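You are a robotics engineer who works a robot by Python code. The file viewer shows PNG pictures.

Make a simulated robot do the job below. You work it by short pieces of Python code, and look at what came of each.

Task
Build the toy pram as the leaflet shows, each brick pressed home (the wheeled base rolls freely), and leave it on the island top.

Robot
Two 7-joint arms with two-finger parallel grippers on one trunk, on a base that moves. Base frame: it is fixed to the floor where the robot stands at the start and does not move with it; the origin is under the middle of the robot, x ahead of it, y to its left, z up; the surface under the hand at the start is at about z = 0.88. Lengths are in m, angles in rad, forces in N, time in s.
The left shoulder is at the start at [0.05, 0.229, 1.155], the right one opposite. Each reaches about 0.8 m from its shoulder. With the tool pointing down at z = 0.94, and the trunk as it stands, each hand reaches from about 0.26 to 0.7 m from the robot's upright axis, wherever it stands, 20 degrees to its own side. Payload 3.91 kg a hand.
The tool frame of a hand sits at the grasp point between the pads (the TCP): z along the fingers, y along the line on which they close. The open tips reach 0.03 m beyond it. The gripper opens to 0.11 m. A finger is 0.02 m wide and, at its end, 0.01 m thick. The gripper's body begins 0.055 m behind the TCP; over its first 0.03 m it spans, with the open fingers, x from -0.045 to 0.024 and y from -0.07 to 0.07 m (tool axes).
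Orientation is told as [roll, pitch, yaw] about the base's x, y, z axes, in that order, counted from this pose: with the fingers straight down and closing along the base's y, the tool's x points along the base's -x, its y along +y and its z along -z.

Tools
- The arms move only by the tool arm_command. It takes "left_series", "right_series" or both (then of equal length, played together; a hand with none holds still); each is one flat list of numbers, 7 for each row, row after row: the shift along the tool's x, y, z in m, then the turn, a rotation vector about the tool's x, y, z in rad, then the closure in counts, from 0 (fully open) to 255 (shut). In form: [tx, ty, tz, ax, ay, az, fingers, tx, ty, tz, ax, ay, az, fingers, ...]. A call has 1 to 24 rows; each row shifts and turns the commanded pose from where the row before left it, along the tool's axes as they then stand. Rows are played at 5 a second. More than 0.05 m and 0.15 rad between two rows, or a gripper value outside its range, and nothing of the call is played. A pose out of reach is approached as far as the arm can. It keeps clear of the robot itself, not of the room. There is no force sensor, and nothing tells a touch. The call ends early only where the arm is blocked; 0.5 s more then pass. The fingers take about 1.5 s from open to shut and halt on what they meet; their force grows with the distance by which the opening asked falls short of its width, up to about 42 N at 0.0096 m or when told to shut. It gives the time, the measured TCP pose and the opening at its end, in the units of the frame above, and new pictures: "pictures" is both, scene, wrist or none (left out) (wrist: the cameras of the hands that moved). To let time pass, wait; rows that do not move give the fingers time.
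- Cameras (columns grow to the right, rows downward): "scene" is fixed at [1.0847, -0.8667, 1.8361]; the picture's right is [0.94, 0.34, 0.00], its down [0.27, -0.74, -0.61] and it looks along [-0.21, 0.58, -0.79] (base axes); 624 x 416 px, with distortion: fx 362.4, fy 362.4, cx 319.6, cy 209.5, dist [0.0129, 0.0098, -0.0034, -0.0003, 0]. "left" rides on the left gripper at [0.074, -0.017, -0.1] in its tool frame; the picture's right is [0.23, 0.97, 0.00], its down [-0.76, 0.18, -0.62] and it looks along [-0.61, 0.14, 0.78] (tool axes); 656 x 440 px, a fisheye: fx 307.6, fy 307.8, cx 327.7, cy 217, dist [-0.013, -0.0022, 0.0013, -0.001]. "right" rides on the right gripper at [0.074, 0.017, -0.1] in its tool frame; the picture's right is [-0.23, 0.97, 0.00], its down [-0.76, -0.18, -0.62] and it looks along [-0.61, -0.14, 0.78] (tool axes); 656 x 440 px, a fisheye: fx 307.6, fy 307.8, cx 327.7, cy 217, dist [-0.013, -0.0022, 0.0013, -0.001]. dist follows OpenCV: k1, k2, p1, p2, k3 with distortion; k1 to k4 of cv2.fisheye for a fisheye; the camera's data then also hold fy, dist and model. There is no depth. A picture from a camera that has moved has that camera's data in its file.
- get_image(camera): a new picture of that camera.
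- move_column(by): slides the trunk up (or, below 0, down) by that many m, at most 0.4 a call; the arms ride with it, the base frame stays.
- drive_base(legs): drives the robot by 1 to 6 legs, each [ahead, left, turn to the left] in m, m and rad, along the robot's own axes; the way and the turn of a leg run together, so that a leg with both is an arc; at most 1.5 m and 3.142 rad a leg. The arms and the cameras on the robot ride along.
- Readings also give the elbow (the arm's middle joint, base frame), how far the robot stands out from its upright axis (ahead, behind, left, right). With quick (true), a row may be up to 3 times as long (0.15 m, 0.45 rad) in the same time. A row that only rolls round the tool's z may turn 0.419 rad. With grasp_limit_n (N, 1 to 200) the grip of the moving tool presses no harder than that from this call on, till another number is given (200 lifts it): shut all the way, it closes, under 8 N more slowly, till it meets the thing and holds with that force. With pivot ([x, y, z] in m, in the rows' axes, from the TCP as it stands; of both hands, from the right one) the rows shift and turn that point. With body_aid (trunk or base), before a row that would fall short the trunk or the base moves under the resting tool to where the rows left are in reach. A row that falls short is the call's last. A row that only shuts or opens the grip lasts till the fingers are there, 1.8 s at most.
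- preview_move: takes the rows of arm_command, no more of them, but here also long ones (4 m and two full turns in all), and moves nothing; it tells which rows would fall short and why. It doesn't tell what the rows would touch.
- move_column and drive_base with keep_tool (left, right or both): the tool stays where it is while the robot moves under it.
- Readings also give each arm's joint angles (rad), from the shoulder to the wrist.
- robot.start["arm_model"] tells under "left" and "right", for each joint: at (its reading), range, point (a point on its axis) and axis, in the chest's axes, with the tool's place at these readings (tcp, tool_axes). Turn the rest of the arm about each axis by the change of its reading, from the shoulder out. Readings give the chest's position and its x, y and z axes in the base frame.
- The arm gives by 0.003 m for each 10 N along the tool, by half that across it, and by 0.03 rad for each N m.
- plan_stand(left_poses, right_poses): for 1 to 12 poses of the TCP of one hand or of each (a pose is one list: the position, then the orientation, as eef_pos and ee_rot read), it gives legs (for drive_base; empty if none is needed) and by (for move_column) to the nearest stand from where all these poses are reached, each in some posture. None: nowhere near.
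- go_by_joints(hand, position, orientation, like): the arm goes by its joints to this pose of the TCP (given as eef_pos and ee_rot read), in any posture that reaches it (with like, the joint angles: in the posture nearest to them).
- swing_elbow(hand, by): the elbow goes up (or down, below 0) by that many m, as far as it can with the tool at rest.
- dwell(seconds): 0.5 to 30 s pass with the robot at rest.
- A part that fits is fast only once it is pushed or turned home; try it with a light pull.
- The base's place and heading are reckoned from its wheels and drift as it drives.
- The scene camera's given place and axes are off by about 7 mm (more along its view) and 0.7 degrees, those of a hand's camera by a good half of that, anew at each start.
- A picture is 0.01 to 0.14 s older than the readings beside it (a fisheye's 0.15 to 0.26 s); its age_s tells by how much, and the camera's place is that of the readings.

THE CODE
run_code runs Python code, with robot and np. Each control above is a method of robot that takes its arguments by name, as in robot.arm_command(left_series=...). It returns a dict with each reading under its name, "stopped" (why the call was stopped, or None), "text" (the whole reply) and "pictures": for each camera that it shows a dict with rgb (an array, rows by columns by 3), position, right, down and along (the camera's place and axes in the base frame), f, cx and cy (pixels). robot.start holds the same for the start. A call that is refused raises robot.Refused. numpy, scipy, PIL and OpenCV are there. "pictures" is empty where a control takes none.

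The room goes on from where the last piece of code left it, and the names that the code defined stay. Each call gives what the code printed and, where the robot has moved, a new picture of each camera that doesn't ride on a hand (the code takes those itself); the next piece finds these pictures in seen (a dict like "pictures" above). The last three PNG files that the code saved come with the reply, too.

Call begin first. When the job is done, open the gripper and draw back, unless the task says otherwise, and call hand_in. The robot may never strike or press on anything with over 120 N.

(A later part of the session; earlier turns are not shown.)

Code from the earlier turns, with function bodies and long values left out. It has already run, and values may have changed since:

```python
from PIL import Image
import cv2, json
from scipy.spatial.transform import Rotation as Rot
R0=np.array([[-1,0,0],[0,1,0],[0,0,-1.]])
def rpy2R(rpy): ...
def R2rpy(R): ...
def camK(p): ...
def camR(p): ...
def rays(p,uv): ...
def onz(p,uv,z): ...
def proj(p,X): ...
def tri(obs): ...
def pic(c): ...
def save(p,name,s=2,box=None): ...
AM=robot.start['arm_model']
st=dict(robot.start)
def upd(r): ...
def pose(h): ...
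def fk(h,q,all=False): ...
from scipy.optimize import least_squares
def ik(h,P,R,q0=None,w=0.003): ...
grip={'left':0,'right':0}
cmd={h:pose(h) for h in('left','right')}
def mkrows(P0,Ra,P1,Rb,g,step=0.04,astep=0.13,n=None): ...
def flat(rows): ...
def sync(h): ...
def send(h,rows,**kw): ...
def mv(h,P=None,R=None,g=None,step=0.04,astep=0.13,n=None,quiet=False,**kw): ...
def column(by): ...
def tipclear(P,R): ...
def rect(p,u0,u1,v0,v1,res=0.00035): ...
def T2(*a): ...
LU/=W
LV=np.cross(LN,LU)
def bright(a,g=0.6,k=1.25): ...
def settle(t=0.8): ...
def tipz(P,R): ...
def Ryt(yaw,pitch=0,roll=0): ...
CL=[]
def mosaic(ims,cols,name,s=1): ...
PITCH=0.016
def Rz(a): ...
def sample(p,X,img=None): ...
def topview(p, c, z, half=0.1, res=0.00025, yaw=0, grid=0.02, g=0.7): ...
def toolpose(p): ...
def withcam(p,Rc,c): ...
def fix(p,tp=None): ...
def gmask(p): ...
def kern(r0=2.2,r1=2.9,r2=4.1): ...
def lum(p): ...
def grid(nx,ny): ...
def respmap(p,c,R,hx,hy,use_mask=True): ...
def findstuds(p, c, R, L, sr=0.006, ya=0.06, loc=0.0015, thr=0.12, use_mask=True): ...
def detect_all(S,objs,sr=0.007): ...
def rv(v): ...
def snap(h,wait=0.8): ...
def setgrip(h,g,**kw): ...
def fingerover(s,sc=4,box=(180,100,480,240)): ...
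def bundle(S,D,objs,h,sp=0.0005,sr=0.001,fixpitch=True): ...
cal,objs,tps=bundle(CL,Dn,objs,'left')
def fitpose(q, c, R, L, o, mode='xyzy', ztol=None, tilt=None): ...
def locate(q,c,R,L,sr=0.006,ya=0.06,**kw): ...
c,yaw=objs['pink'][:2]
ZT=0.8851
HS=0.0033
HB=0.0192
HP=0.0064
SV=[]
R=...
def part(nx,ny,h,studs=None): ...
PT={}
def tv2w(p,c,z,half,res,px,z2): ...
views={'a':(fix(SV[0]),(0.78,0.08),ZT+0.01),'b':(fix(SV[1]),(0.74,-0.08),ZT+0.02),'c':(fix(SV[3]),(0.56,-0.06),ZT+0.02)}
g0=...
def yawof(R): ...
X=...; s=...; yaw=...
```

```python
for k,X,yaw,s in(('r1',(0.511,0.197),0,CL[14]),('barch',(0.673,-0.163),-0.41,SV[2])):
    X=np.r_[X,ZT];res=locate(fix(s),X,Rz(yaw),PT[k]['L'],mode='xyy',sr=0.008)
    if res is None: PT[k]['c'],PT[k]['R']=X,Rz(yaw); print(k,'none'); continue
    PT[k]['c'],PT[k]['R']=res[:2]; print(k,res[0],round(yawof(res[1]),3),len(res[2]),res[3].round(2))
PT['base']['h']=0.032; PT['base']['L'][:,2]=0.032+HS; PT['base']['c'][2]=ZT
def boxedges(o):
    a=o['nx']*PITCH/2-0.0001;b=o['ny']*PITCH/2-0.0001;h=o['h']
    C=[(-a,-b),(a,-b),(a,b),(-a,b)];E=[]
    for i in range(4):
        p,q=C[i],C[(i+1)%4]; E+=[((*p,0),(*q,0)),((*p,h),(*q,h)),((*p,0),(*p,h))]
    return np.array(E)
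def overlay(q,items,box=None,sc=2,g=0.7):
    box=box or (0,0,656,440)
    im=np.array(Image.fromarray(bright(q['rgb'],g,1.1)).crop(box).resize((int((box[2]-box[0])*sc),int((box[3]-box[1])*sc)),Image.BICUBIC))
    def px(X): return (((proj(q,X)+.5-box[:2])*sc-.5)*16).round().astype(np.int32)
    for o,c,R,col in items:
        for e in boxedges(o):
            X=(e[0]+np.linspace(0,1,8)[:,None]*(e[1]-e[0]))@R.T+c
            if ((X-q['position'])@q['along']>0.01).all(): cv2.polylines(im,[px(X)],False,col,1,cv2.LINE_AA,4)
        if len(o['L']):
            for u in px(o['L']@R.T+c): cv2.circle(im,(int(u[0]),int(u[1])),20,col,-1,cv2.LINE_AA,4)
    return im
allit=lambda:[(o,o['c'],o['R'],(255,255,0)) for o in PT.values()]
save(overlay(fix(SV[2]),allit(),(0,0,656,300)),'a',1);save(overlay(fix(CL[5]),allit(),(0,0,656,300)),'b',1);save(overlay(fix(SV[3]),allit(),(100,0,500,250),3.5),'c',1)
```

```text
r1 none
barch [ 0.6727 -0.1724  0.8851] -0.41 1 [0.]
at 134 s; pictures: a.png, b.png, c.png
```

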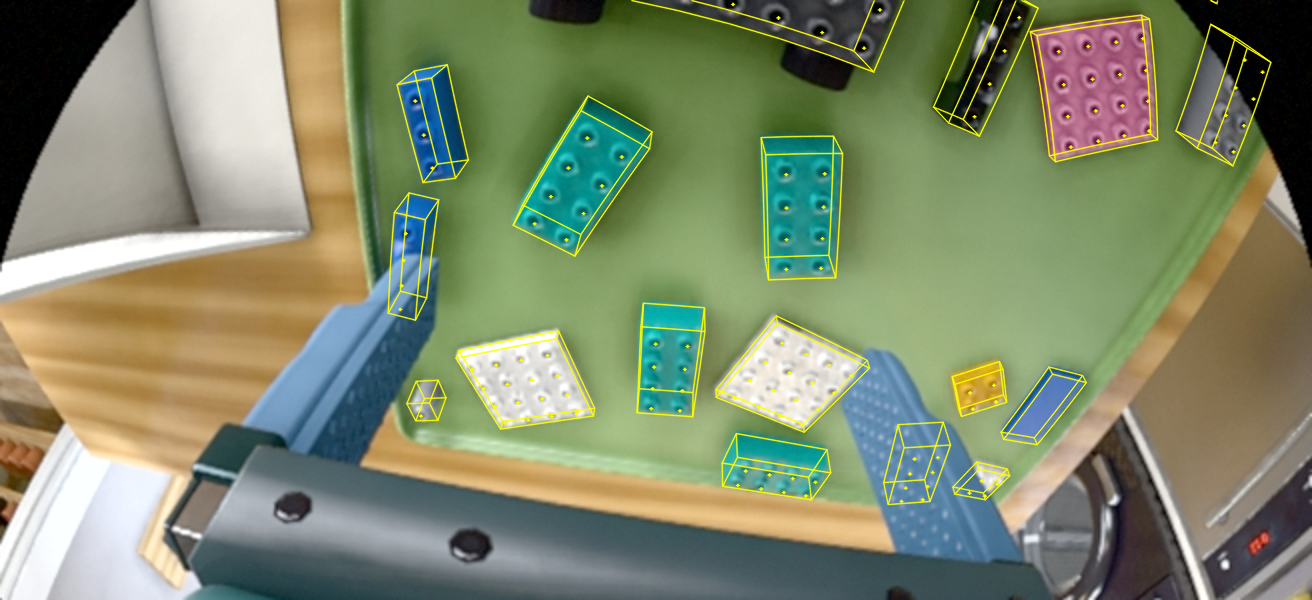

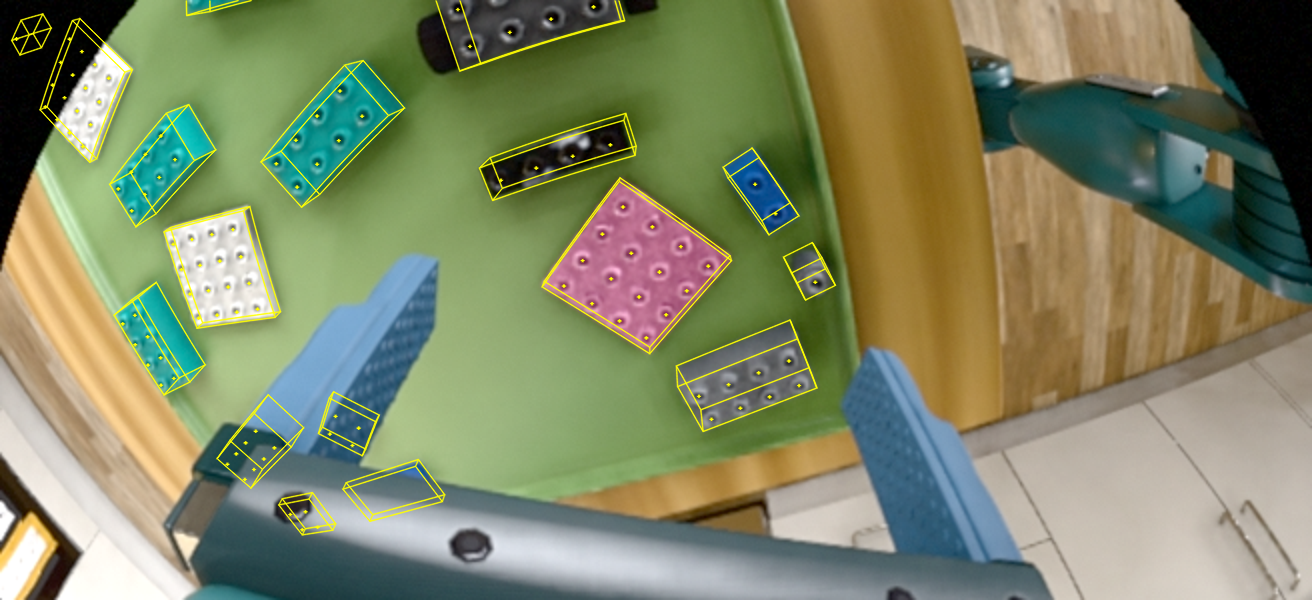

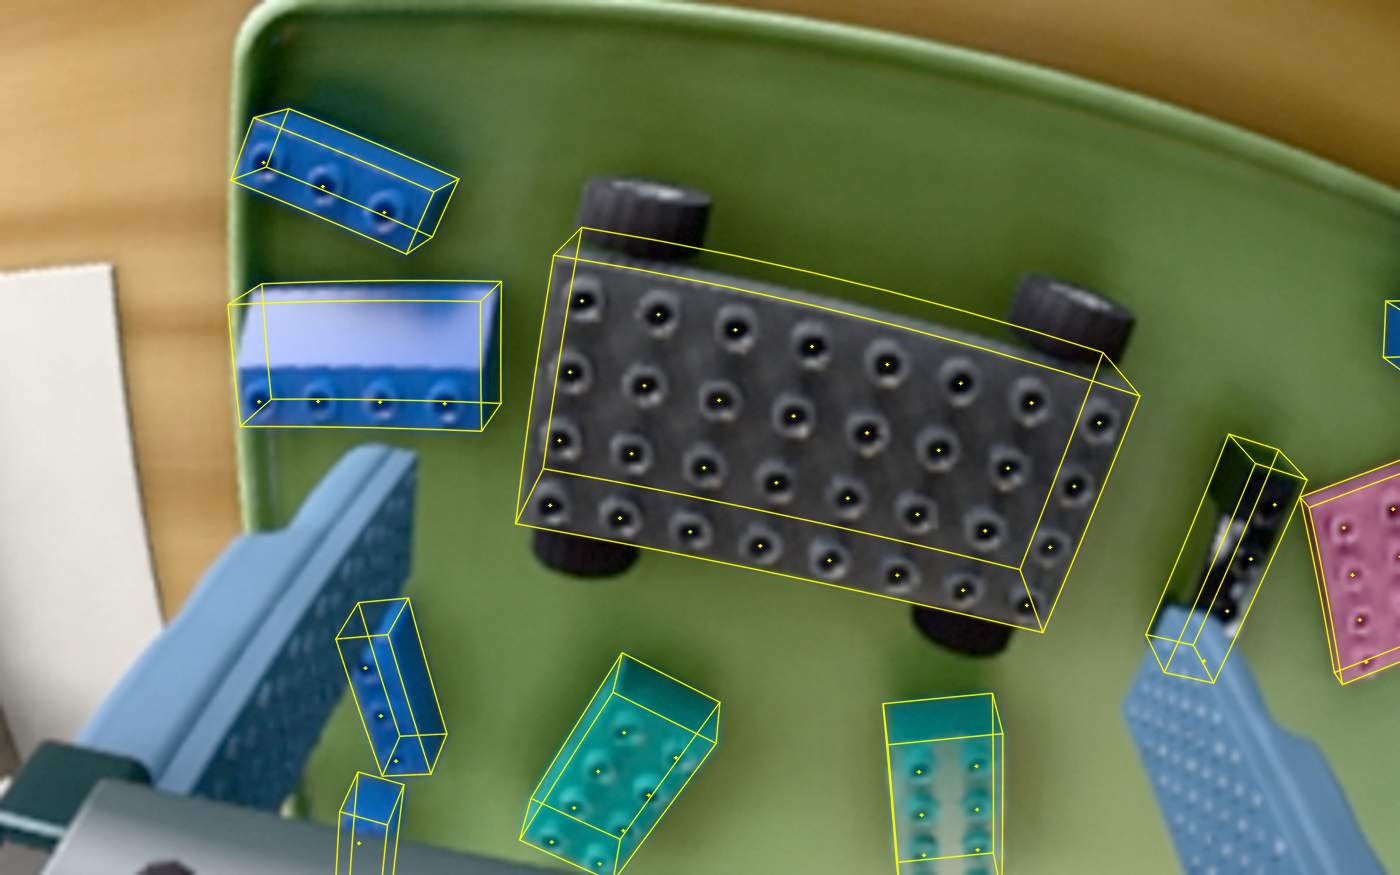

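```python
q=fix(CL[5]); E=onz(q,np.array([[941,0],[992,200],[1001,412]])/2,0.882); print(E)
NA=np.array([0.9834,-0.1815,0]);NB=np.array([0.1815,0.9834,0]); print(E@NA)
q=fix(SV[2]); print('leaflet corner',onz(q,np.array([[309,232]])/2,0.883)); q=fix(SV[3]); print('stand corner',onz(q,[[100+110/3.5,264/3.5]],0.884))
EDGE=float((E@NA).mean())
for th,d,bs in[(-70,0.29,0.16)]:
    hd=-0.1826+np.radians(th); sh=Rz(hd)@[0.05,0.229,0]
    ax=NA*(EDGE-d)+NB*(bs-sh@NB); print('axis',ax,'heading',hd)
    S=ax+sh
    for k,o in PT.items(): print(k,round(np.linalg.norm((o['c']-S)[:2]),3),end='; ')
```

```text
[[0.3935 0.1091 0.882 ]
 [0.4062 0.2126 0.882 ]
 [0.4345 0.3513 0.882 ]]
[0.3672 0.3609 0.3635]
leaflet corner [[ 0.6538 -0.2358  0.883 ]]
stand corner [[ 0.4684 -0.1939  0.884 ]]
axis [0.096  0.1131 0.    ] heading -1.4043304763960307
grey1 0.269; grey2 0.517; teal1 0.339; teal2 0.358; teal3 0.447; teal4 0.524; pink 0.259; w1 0.449; w2 0.5; w22 0.554; yellow 0.452; tile 0.477; b12 0.19; b13a 0.255; b13b 0.365; barch 0.439; karch 0.249; slope 0.283; r1 0.204; r2 0.539; base 0.236;
at 134 s; pictures: none, as the robot has not moved
```

```python
mv('left',[0.52,0.10,1.10],Ryt(0.2),quiet=True)
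mv('left',[0.50,0.33,1.28],Ryt(0.4))
r=upd(robot.drive_base(legs=[[-0.07,0,0],[0,0,-1.21]])); print(r['text'])
x,y,hd=st['robot x, y, heading']; d=Rz(hd).T@np.array([0.076-x,0.117-y,0]); print(d)
r=upd(robot.drive_base(legs=[[float(d[0]),float(d[1]),0]])); settle(1.0); print(st['text'])
for h in cmd: sync(h)
save(pic('left'),'a')
```

```text
left at [0.5005 0.3291 1.2822] err mm [ 0.5 -0.9  2.2] rot err [-0.003 -0.    -0.005] open 0.1098
time: 141.3
left_eef_pos: [0.3259, -0.0944, 1.282]
left_ee_rot: [0.001, -0.003, -0.827]
left_opening: 0.1098
left_joint angles: [2.07, 0.956, -1.428, 2.075, -1.03, 1.892, -1.321]
left_elbow: [0.5684, 0.0547, 1.3656]
right_eef_pos: [-0.1122, -0.144, 1.289]
right_ee_rot: [-0.001, -0.005, -1.824]
right_opening: 0.1098
right_joint angles: [2.124, 1.028, -1.44, 2.117, -0.986, 1.913, -1.524]
right_elbow: [-0.3806, -0.0712, 1.3686]
trunk travel left (down, up): [-0.492, 0.011]
robot x, y, heading: [0.0643, 0.1993, -1.419]
stands out: [0.381, 0.295, 0.533, 0.547]
chest position: [0.0672, 0.2002, 1.2727]
chest axes: [[0.1517, -0.9884, 0.0], [0.9884, 0.1517, 0.0003], [-0.0003, 0.0, 1.0]]
[ 0.0831 -0.0009  0.    ]
time: 143.8
left_eef_pos: [0.3386, -0.178, 1.2824]
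left_ee_rot: [-0.003, -0.001, -0.829]
left_opening: 0.1098
left_joint angles: [2.07, 0.958, -1.428, 2.077, -1.03, 1.892, -1.321]
left_elbow: [0.5789, -0.029, 1.3684]
right_eef_pos: [-0.1018, -0.2268, 1.2883]
right_ee_rot: [-0.002, -0.005, -1.826]
right_opening: 0.1098
right_joint angles: [2.124, 1.026, -1.44, 2.117, -0.986, 1.915, -1.524]
right_elbow: [-0.3705, -0.1508, 1.3682]
trunk travel left (down, up): [-0.492, 0.011]
robot x, y, heading: [0.0795, 0.1149, -1.417]
stands out: [0.381, 0.295, 0.533, 0.546]
chest position: [0.0777, 0.1173, 1.2718]
chest axes: [[0.1504, -0.9886, 0.0], [0.9886, 0.1504, 0.0], [0.0, 0.0, 1.0]]
at 144 s; pictures: scene, a.png
```

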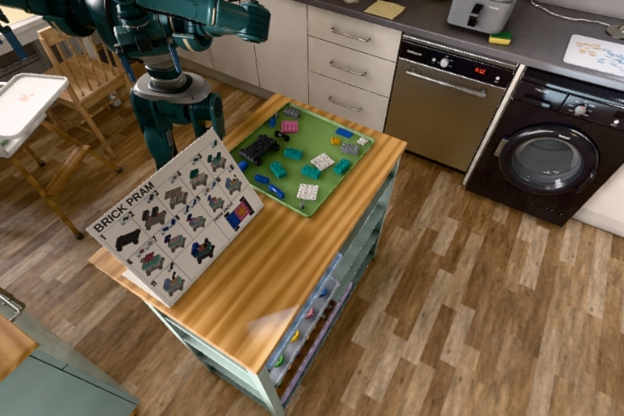

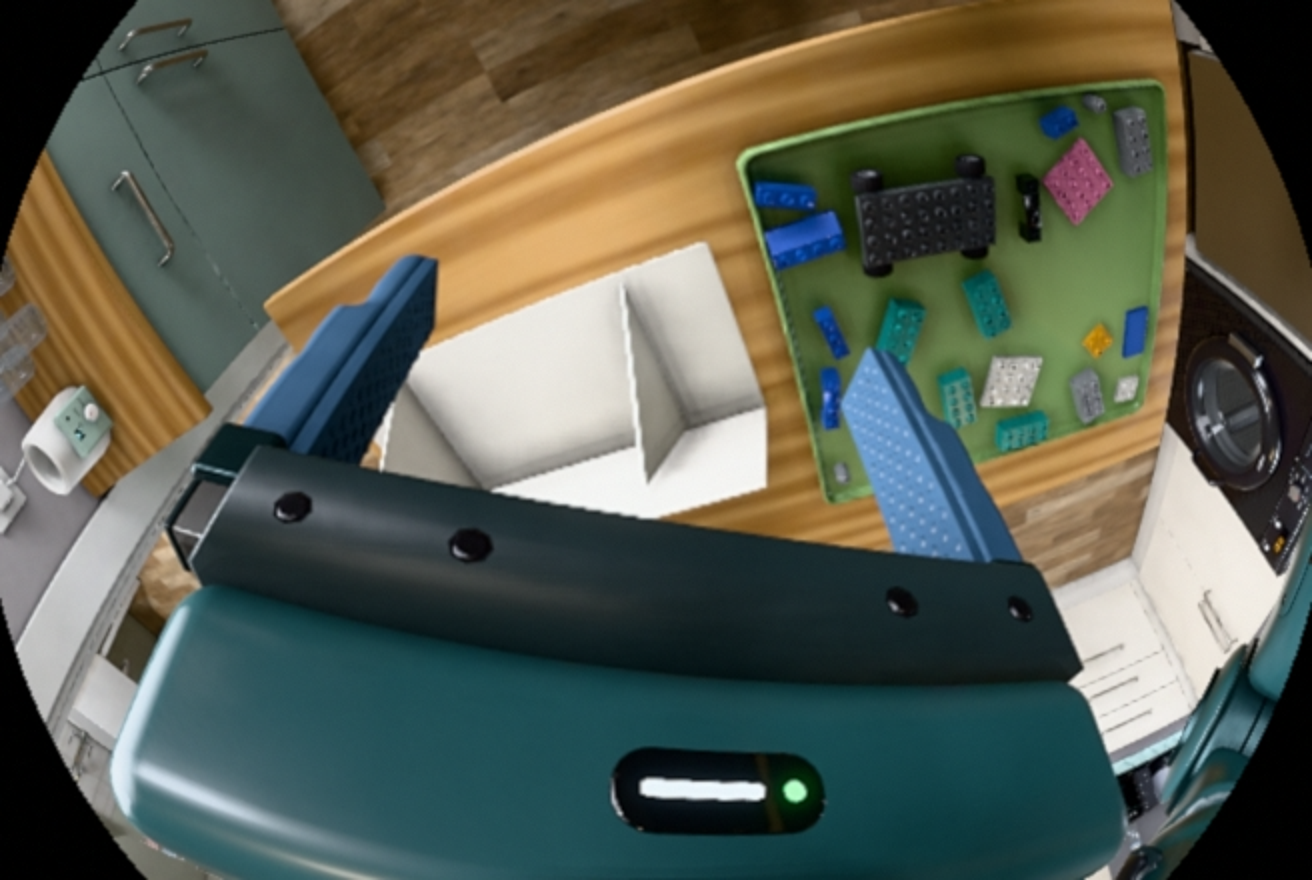

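```python
def prev(h,P,R):
    rows=mkrows(*cmd[h],np.array(P,float),R,grip[h],0.1,0.4)
    r=robot.preview_move(**{h+'_series':flat(rows)}); return r['text']
print(prev('left',[0.62,-0.10,1.25],Ryt(0.0)))
mv('left',[0.55,-0.19,1.27],Ryt(0.0)); print(st['left_joint angles'],st['left_elbow'])
mv('left',[0.72,-0.05,1.2],Ryt(0.3)); print(st['left_joint angles'],st['left_elbow'])
mv('left',[0.68,0.10,1.05],Ryt(0.3)); print(st['text'])
s=snap('left'); save(overlay(fix(s),allit(),(0,0,656,300)),'a',1)
```

```text
left hand would fall short: row 3 (row 3: joint 1, 6 at its end (1 is at the shoulder); short by 0.101 m and 0.279 rad; another posture of the arm reaches the last pose; with body_aid the robot looks for a place from which the rows are in reach)
left at [ 0.5508 -0.1904  1.27  ] err mm [ 0.8 -0.4  0. ] rot err [-0.001 -0.003  0.001] open 0.1098
[2.213, 1.33, -1.712, 1.756, -1.321, 2.018, -1.248] [0.6139, 0.0706, 1.3288]
left at [ 0.6078 -0.1447  1.2447] err mm [-112.2  -94.7   44.7] rot err [ 0.004 -0.001 -0.199] open 0.1098
[2.864, 1.503, -2.391, 1.772, -1.4, 2.021, -1.347] [0.62, 0.1264, 1.3009]
left at [ 0.607  -0.1443  1.2428] err mm [ -73.  -244.3  192.8] rot err [ 0.002 -0.002 -0.197] open 0.1098
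time: 148.0
left_eef_pos: [0.607, -0.1443, 1.2428]
left_ee_rot: [0.002, -0.002, 0.103]
left_opening: 0.1098
left_joint angles: [2.862, 1.506, -2.391, 1.775, -1.403, 2.018, -1.347]
left_elbow: [0.6198, 0.1212, 1.3019]
left hand out of reach, approached as far as the arm can: row 1 (row 1: joint 1, 6 at its end (1 is at the shoulder); short by 0.034 m and 0.0 rad)
right_eef_pos: [-0.1017, -0.2267, 1.2883]
right_ee_rot: [-0.002, -0.005, -1.826]
right_opening: 0.1098
right_joint angles: [2.126, 1.028, -1.442, 2.119, -0.986, 1.913, -1.524]
right_elbow: [-0.3705, -0.1508, 1.3682]
left joints allow a turn about the tool's z of: [1.571, -4.363]
trunk travel left (down, up): [-0.492, 0.011]
robot x, y, heading: [0.0795, 0.1149, -1.417]
stands out: [0.408, 0.295, 0.593, 0.546]
chest position: [0.077, 0.117, 1.272]
chest axes: [[0.1504, -0.9886, 0.0], [0.9886, 0.1504, 0.0], [0.0, 0.0, 1.0]]
at 149 s; pictures: scene, a.png
```

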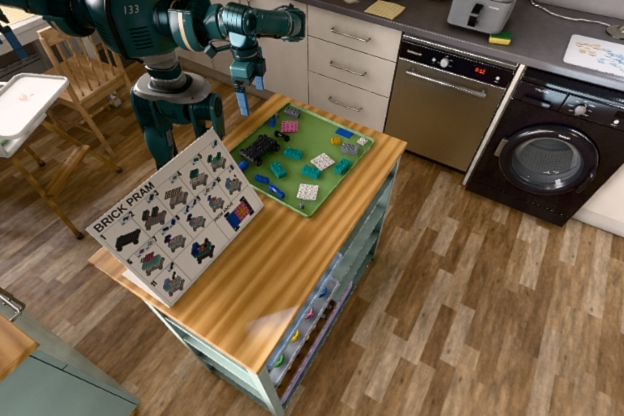

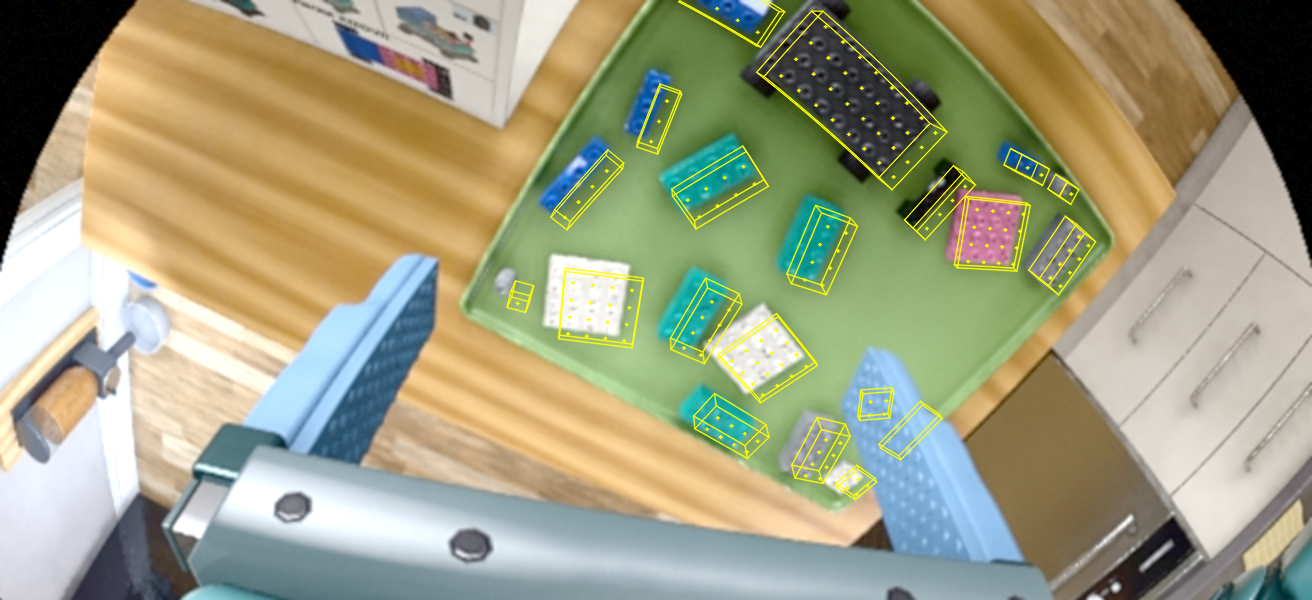

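```python
sync('left')
def bestq(h,P,R,n=30,seed=0):
    rg=np.array(AM[h]['range']); rng=np.random.default_rng(seed); out=[]
    def f(q):
        p,r,pts=fk(h,q,True); m=(2*q-rg.sum(1))/(rg[:,1]-rg[:,0])
        return np.r_[(p-P)*100,30*Rot.from_matrix(r@R.T).as_rotvec(),m**3*np.array([1,1,1,.3,1,1,1]),3*max(0,1.22-pts[3][2])]
    for i in range(n):
        q0=np.array([0.9,2.0,-0.3,1.5,-1.4,1.3,0])+rng.normal(size=7)*np.array([.8,.5,.8,.2,.8,.3,1.5])
        s=least_squares(f,np.clip(q0,rg[:,0]+.05,rg[:,1]-.05),bounds=(rg[:,0]+.02,rg[:,1]-.02),max_nfev=60)
        if np.linalg.norm(s.fun[:6])<0.2 and not any(np.abs(s.x-o[1]).max()<0.3 for o in out): out.append((s.cost,s.x))
    return sorted(out,key=lambda a:a[0])
for P in [(0.67,0.14,1.02),(0.564,0.235,0.92),(0.513,0.15,0.92),(0.847,0.114,0.92),(0.776,-0.2,0.92),(0.46,-0.117,0.92),(0.535,-0.014,0.94)]:
    print(P)
    for cst,q in bestq('left',np.array(P),Ryt(0.5),8)[:3]: print('   ',round(cst,2),q.round(2),fk('left',q,True)[2][3].round(2))
```

```text
(0.67, 0.14, 1.02)
    0.29 [ 0.55  2.37 -1.63  1.99 -1.01  0.61 -1.93] [0.52 0.24 1.45]
    0.64 [-0.61  2.42 -1.41  1.99  1.    0.6   2.72] [0.55 0.01 1.45]
(0.564, 0.235, 0.92)
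    0.12 [-0.33  2.01 -1.7   2.14 -1.36 -0.46 -1.52] [0.6  0.11 1.38]
    0.36 [ 0.61  2.23 -2.21  2.13  1.14 -0.09  1.98] [0.55 0.25 1.41]
    0.38 [ 0.62  2.23 -2.21  2.13 -1.97  0.09 -1.2 ] [0.55 0.25 1.41]
(0.513, 0.15, 0.92)
    0.17 [-0.43  2.08 -1.35  2.38 -0.63 -0.41 -2.09] [0.6  0.09 1.39]
    0.43 [ 0.8   2.21 -2.13  2.38  0.76 -0.47  2.45] [0.55 0.27 1.38]
    0.45 [ 0.74  2.19 -2.1   2.38 -2.42  0.45 -0.63] [0.55 0.26 1.39]
(0.847, 0.114, 0.92)
    0.16 [ 0.34  1.72 -1.53  0.96 -0.53  0.84 -2.41] [0.62 0.16 1.3 ]
(0.776, -0.2, 0.92)
    0.06 [ 1.05  1.19 -1.38  0.8  -1.5   1.23 -1.64] [0.61 0.03 1.21]
(0.46, -0.117, 0.92)
    0.1 [ 0.58  1.44 -1.15  2.21 -2.02  1.2  -0.4 ] [0.62 0.11 1.23]
    0.31 [-0.01  1.34 -0.49  2.21  1.08 -1.32  2.67] [0.61 0.13 1.19]
(0.535, -0.014, 0.94)
    0.08 [ 0.29  1.93 -1.17  2.29 -1.9   0.71 -0.62] [0.6  0.17 1.36]
    0.2 [ 0.66  1.9  -1.46  2.28  1.23 -0.83  2.46] [0.6  0.19 1.34]
at 149 s; pictures: none, as the robot has not moved
```

```python
LEAF={'A':np.array([0.6538,-0.2358,0.883])-0.010*NB-0.006*NA}   # board's bottom corner next to the tray (shifted by the drift seen)
def leafdist(X):
    X=np.atleast_2d(X)-LEAF['A']; u=np.clip(X@LU,-0.43,0); v=np.clip(X@LV,0,0.305)
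    d1=np.linalg.norm(X-u[:,None]*LU-v[:,None]*LV,axis=1)
    return d1
def armclear(h,q):
    P,R,pts=fk(h,q,True); sh,el,wr=pts[1],pts[3],pts[5]
    S=[(sh+(el-sh)*t,0.065) for t in np.linspace(0,1,6)]+[(el+(wr-el)*t,0.055) for t in np.linspace(0,1,8)]+[(wr+(P-0.07*R[:,2]-wr)*t,0.05) for t in np.linspace(0,1,4)]
    S+=[(P+R@np.array(v),r) for v,r in[((0.074,0,-0.11),0.04),((-0.01,0.05,-0.07),0.04),((-0.01,-0.05,-0.07),0.04),((0,0.06,0.02),0.015),((0,-0.06,0.02),0.015),((0,0.06,-0.02),0.018),((0,-0.06,-0.02),0.018)]]
    X=np.array([a for a,b in S]);r=np.array([b for a,b in S])
    return round(float((leafdist(X)-r).min()),3),round(float((X[:,2]-r).min()),3)
Pg=np.array([0.69,0.03,1.10]);Rg=Ryt(0.5)
qg=bestq('left',Pg,Rg,6)[0][1]; q0=np.array(st['left_joint angles']); print(qg)
for t in np.linspace(0,1,9):
    q=q0+(qg-q0)*t; print(fk('left',q)[0],armclear('left',q))
```

```text
[ 0.9464  2.229  -1.2776  1.9042 -1.2828  1.2518 -1.537 ]
[ 0.6059 -0.1438  1.2425] (0.124, 1.207)
[ 0.6002 -0.147   1.1922] (0.092, 1.157)
[ 0.5991 -0.1377  1.1477] (0.071, 1.113)
[ 0.6035 -0.118   1.1112] (0.07, 1.076)
[ 0.6137 -0.0901  1.0846] (0.09, 1.049)
[ 0.6291 -0.057   1.0695] (0.125, 1.034)
[ 0.6484 -0.0225  1.0672] (0.166, 1.031)
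[0.6695 0.0083 1.0779] (0.193, 1.042)
[0.6901 0.0298 1.0999] (0.213, 1.065)
at 149 s; pictures: none, as the robot has not moved
```

```python
def gojoints(h,P,R,q):
    r=upd(robot.go_by_joints(hand=h,position=[float(x) for x in P],orientation=[float(x) for x in R2rpy(R)],like=[float(x) for x in q]))
    cmd[h]=(np.array(P,float),R.copy())
    if r['stopped']: print('STOPPED',r['text']); sync(h)
    return r
_mv=mv
def mv(h,P=None,R=None,g=None,step=0.04,astep=0.13,n=None,quiet=False,**kw):
    r=_mv(h,P,R,g,step,astep,n,quiet,**kw)
    if 'out of reach' in r['text'] or 'short' in r['text']:
        print([l for l in r['text'].split('\n') if 'reach' in l or 'short' in l]); sync(h); raise RuntimeError('fell short')
    if r['stopped']: raise RuntimeError('stopped '+str(r['stopped']))
    return r
r=gojoints('left',Pg,Rg,qg); print(r['text'])
mv('left',[0.66,0.04,1.03],Ryt(0.2)); print(st['left_joint angles'],st['left_elbow'])
s=snap('left'); save(overlay(fix(s),allit(),(0,0,656,300)),'a',1)
```

```text
time: 153.3
left_eef_pos: [0.6905, 0.0294, 1.1008]
left_ee_rot: [-0.003, 0.006, 0.499]
left_opening: 0.1098
left_joint angles: [0.932, 2.239, -1.276, 1.908, -1.269, 1.237, -1.545]
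left_elbow: [0.5426, 0.2766, 1.3811]
right_eef_pos: [-0.1017, -0.2267, 1.2885]
right_ee_rot: [-0.002, -0.005, -1.826]
right_opening: 0.1098
right_joint angles: [2.117, 1.026, -1.429, 2.115, -0.986, 1.918, -1.52]
right_elbow: [-0.3694, -0.1545, 1.3659]
trunk travel left (down, up): [-0.492, 0.011]
robot x, y, heading: [0.0795, 0.1149, -1.417]
stands out: [0.36, 0.295, 0.64, 0.546]
chest position: [0.0788, 0.1165, 1.2716]
chest axes: [[0.1504, -0.9886, 0.0001], [0.9886, 0.1504, -0.0001], [0.0001, 0.0001, 1.0]]
left at [0.6587 0.0397 1.0285] err mm [-1.3 -0.3 -1.5] rot err [-0.005  0.003 -0.001] open 0.1098
[0.937, 2.211, -1.492, 2.028, -1.405, 1.018, -1.74] [0.5489, 0.2768, 1.3699]
at 155 s; pictures: scene, a.png
```

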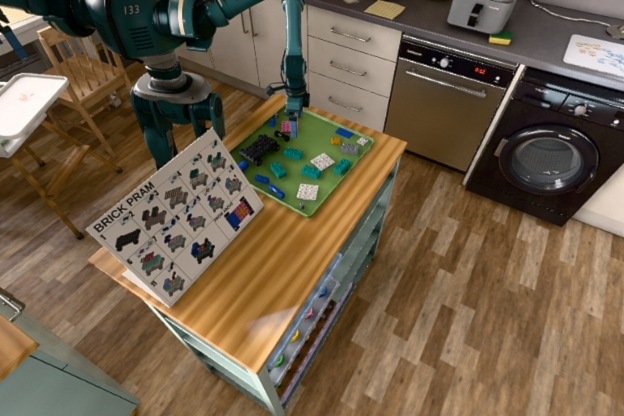

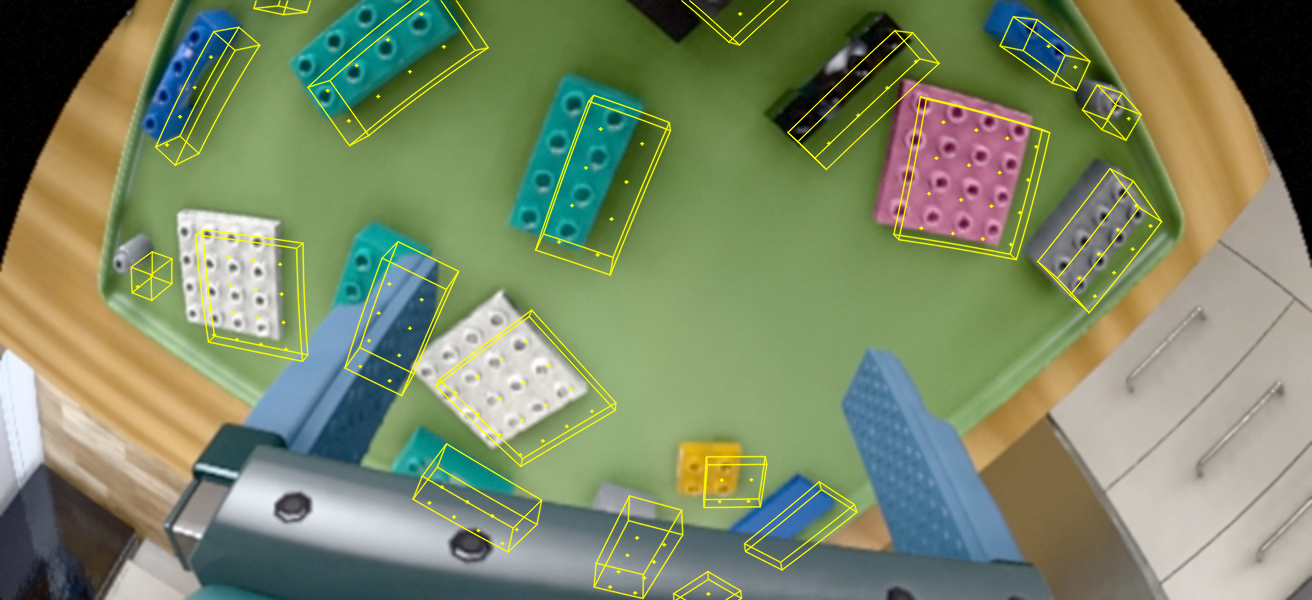

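```python
def register(s,names,off=(0,0),sr=0.007,apply=True):
    q=fix(s);A=[];B=[]
    for k in names:
        o=PT[k]; res=locate(q,o['c']+np.r_[off,0],o['R'],o['L'],sr=sr,mode='xyy')
        if res is None or len(res[2])<max(2,len(o['L'])//2): print(k,'not found'); continue
        print(k,np.round((res[0]-o['c'])*1000,1),round(yawof(res[1]@o['R'].T),3),len(res[2]),np.median(res[3]).round(2)); A.append(o['c']);B.append(res[0])
    A=np.array(A);B=np.array(B);a=A-A.mean(0);b=B-B.mean(0)
    th=np.arctan2((a[:,0]*b[:,1]-a[:,1]*b[:,0]).sum(),(a[:,:2]*b[:,:2]).sum()); R=Rz(th); t=B.mean(0)-R@A.mean(0)
    print('turn',th,'resid',np.round((A@R.T+t-B)*1000,1)[:,:2].tolist())
    if apply:
        for o in PT.values(): o['c']=R@o['c']+t; o['R']=R@o['R']
    return R,t
Rg_,tg_=register(s,['pink','w1','w2','teal1','grey1','teal2'],(-0.005,-0.016))
LEAF['A']=Rg_@np.array([0.6538,-0.2358,0.883])+tg_; print(LEAF)
save(overlay(fix(s),allit(),(0,0,656,300)),'a',1)
```

```text
pink [ -1.  -12.4  -0. ] -0.02 16 0.19
w1 [ -4.9 -16.9  -0. ] -0.025 15 0.26
w2 [ -7.9 -15.2  -0. ] -0.018 16 0.13
teal1 [ -5.  -13.7  -0. ] -0.035 8 0.15
grey1 [  0.8 -12.3  -0. ] -0.023 8 0.08
teal2 [ -6.8 -12.6  -0. ] -0.04 7 0.09
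turn -0.0226356357494629 resid [[-0.3, 0.4], [0.4, 0.7], [-0.1, -1.1], [0.5, -0.0], [-0.4, 0.7], [0.0, -0.7]]
{'A': array([ 0.6435, -0.2493,  0.883 ])}
at 155 s; pictures: a.png
```

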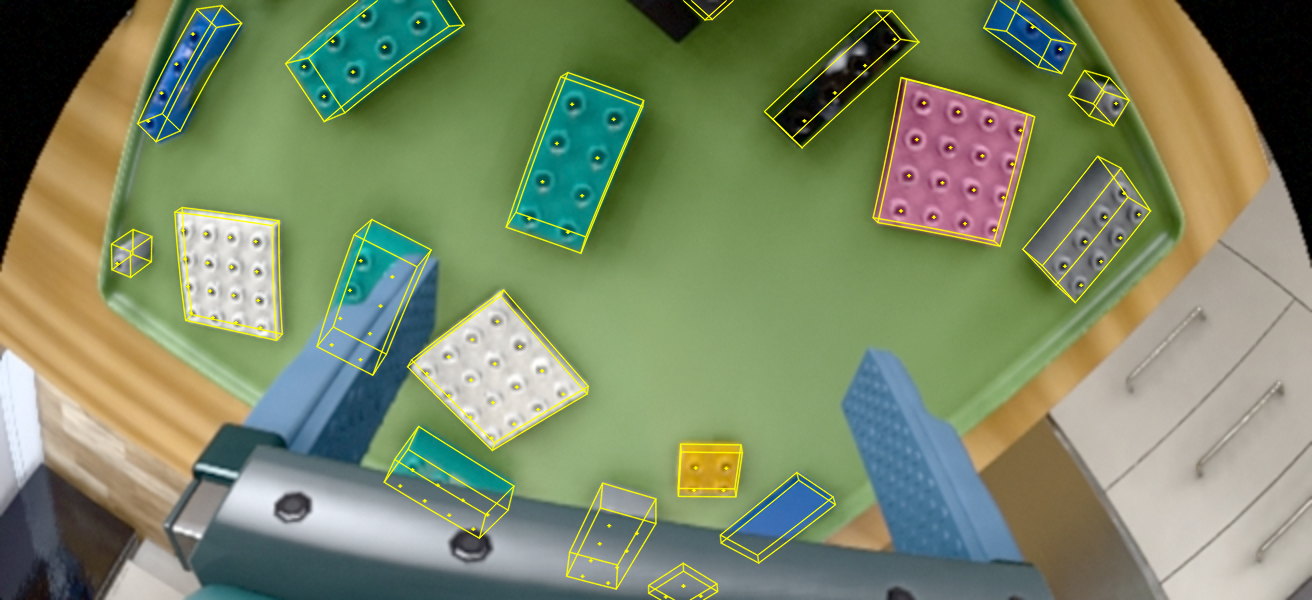

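```python
b=PT['base']; print(b['c'],yawof(b['R']))
BV=[]
for off,R in[((0,0,0.085),Ryt(yawof(b['R']))),((0,0,0.09),Ryt(yawof(b['R'])+np.pi/2,-0.45))]:
    P=b['c']+[0,0,0.032]-R@np.array(off); print(P,tipz(P,R),prev('left',P,R))
    mv('left',P,R); print(st['left_joint angles'],armclear('left',st['left_joint angles'])); s=snap('left'); BV.append(s)
    res=locate(fix(s),b['c'],b['R'],b['L']); print(res[0],yawof(res[1]),len(res[2]),np.median(res[3]))
    for k in('teal1','teal2','karch','slope','b13a'):
        r2=locate(fix(s),PT[k]['c'],PT[k]['R'],PT[k]['L'])
        if r2: print('  ',k,r2[0],len(r2[2]))
save(overlay(fix(BV[0]),[(b,b['c'],b['R'],(255,255,0))],(150,0,500,280),3.5,0.5),'a',1)
save(bright(BV[1]['rgb'],0.5,1.3),'b',3.5,(130,0,530,280))
```

```text
[ 0.5303 -0.0248  0.8851] 1.2395009040681604
[ 0.5303 -0.0248  1.0021] 0.9720999958200147 every row is in reach
left at [ 0.531  -0.0264  1.001 ] err mm [ 0.7 -1.6 -1.1] rot err [ 0.001  0.003 -0.004] open 0.1098
[0.843, 1.997, -1.381, 2.374, -1.724, 1.031, -0.037] (0.085, 0.965)
[ 0.5301 -0.0255  0.8842] 1.2384663585006064 32 0.1200191914630921
   teal2 [ 0.6321 -0.0931  0.8845] 8
   karch [0.5777 0.0791 0.8837] 3
[ 0.5673 -0.0375  0.9981] 0.9667771666200632 every row is in reach
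left at [ 0.5678 -0.0382  0.9991] err mm [ 0.5 -0.7  1. ] rot err [ 0.003 -0.001  0.001] open 0.1098
[0.808, 1.852, -1.33, 1.904, -1.107, 1.26, 0.977] (0.099, 0.966)
[ 0.5307 -0.0249  0.8856] 1.2410578620713297 32 0.16271750419138753
   teal2 [ 0.6327 -0.0925  0.8851] 1
   karch [0.5788 0.0764 0.8879] 4
   slope [ 0.4987 -0.1312  0.8857] 4
   b13a [ 0.4557 -0.1276  0.8811] 2
at 162 s; pictures: scene, a.png, b.png
```

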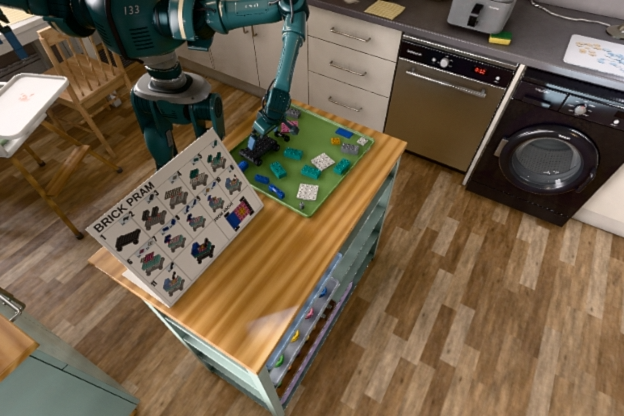

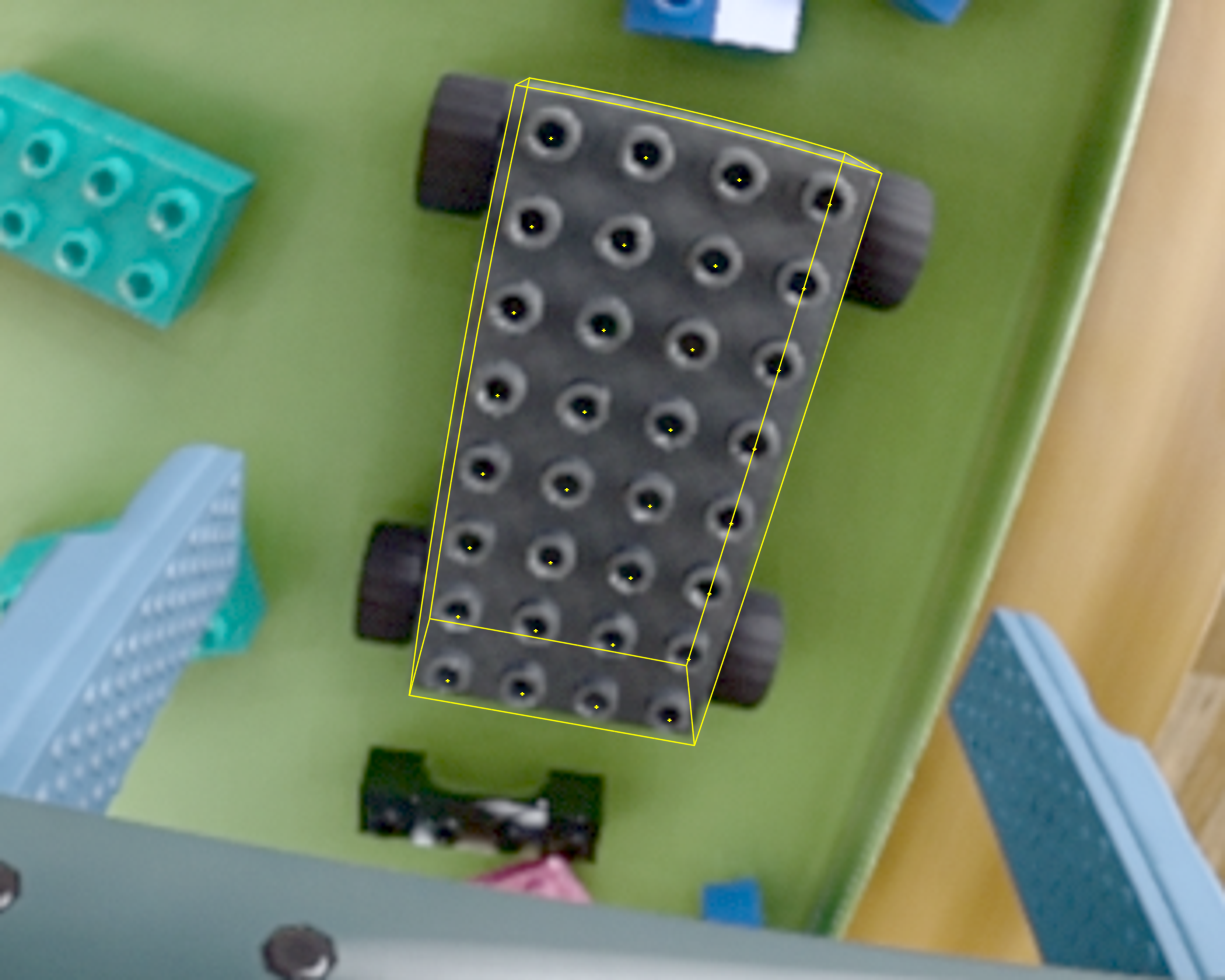

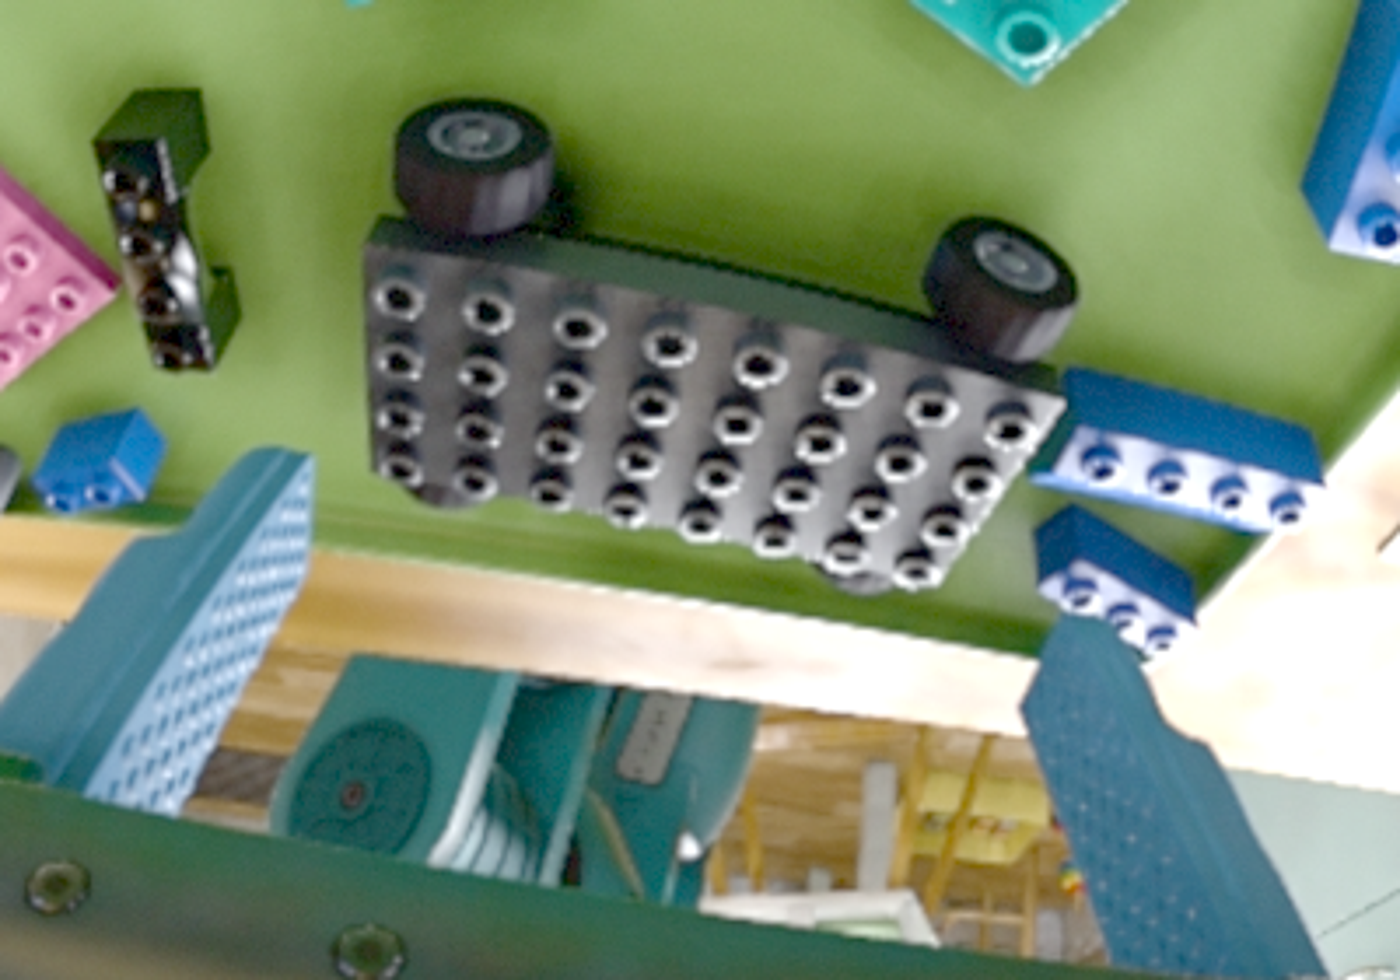

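```python
def g_of(w): return int(np.clip(round(255*(1-(w+0.0003)/0.11)),0,255))
def cq(s): return fix(s,s['cmd'])      # camera posed by the commanded pose
def Rtool(yaw): return Rz(yaw)@R0
def nearyaw(a,ref,per): return a+per*np.round((ref-a)/per)
H='left'
def approach(k,yaw,tip,opening,off=(0,0),per=np.pi/2,levels=(0.03,0.008),mode='xyzy',sr=0.006,ztol=0.001,loc=None):
    # hover over part k, measure it, and come down with the tips 'tip' above the part's underside. off: TCP offset in the part's frame
    o=PT[k]; c,R=o['c'].copy(),o['R'].copy()
    def tgt(c,R,dz):
        y=nearyaw(yawof(R),yaw,per) if per else yaw
        return c+R@np.r_[off,0]+[0,0,tip+0.03+dz],Rtool(y)
    first=True
    for dz in levels:
        dz=dz+(max(0,o['h']+HS-tip) if first else 0)
        P,Rt=tgt(c,R,dz)
        if first: mv(H,P+[0,0,0.015],Rt,g=g_of(opening),quiet=True); first=False
        mv(H,P,Rt,quiet=True,step=0.008); s=snap(H,0.7)
        res=loc(cq(s),c,R) if loc else locate(cq(s),c,R,o['L'],sr=sr,mode=mode,ztol=ztol)
        if res is None: save(overlay(cq(s),[(o,c,R,(255,255,0))],(170,40,490,260),4),'a',1); raise RuntimeError('not seen')
        print(k,'dz',round(dz,3),'corr mm',np.round((res[0]-c)*1000,1),'yaw',round(yawof(res[1]@R.T),3),'n',len(res[2]),'px',np.median(res[3]).round(2))
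        c,R=res[:2]; sr=0.003
    o['c_cmd'],o['R_cmd']=c,R
    save(overlay(cq(s),[(o,c,R,(255,255,0))],(170,40,490,260),4),'a',1)
    return tgt(c,R,0)
mv('left',[0.54,-0.02,1.0],Ryt(2.0),quiet=True)
P,Rt=approach('base',1.24,0.017,0.085)
mv(H,P,Rt,step=0.005)
setgrip(H,255,grasp_limit_n=25); s=snap(H,0.5); print(s['open'],st['left_joint angles']); save(s,'b')
```

```text
base dz 0.048 corr mm [ 0.  -0.2 -0.4] yaw -0.002 n 32 px 0.13
base dz 0.008 corr mm [0.7 0.3 0.2] yaw -0.003 n 28 px 0.16
left at [ 0.5306 -0.0245  0.9322] err mm [-0.4  0.2  0.2] rot err [-0.    -0.001 -0.002] open 0.0849
0.0629 [0.693, 1.838, -1.478, 2.269, -1.95, 0.864, 0.094]
at 172 s; pictures: scene, a.png, b.png
```

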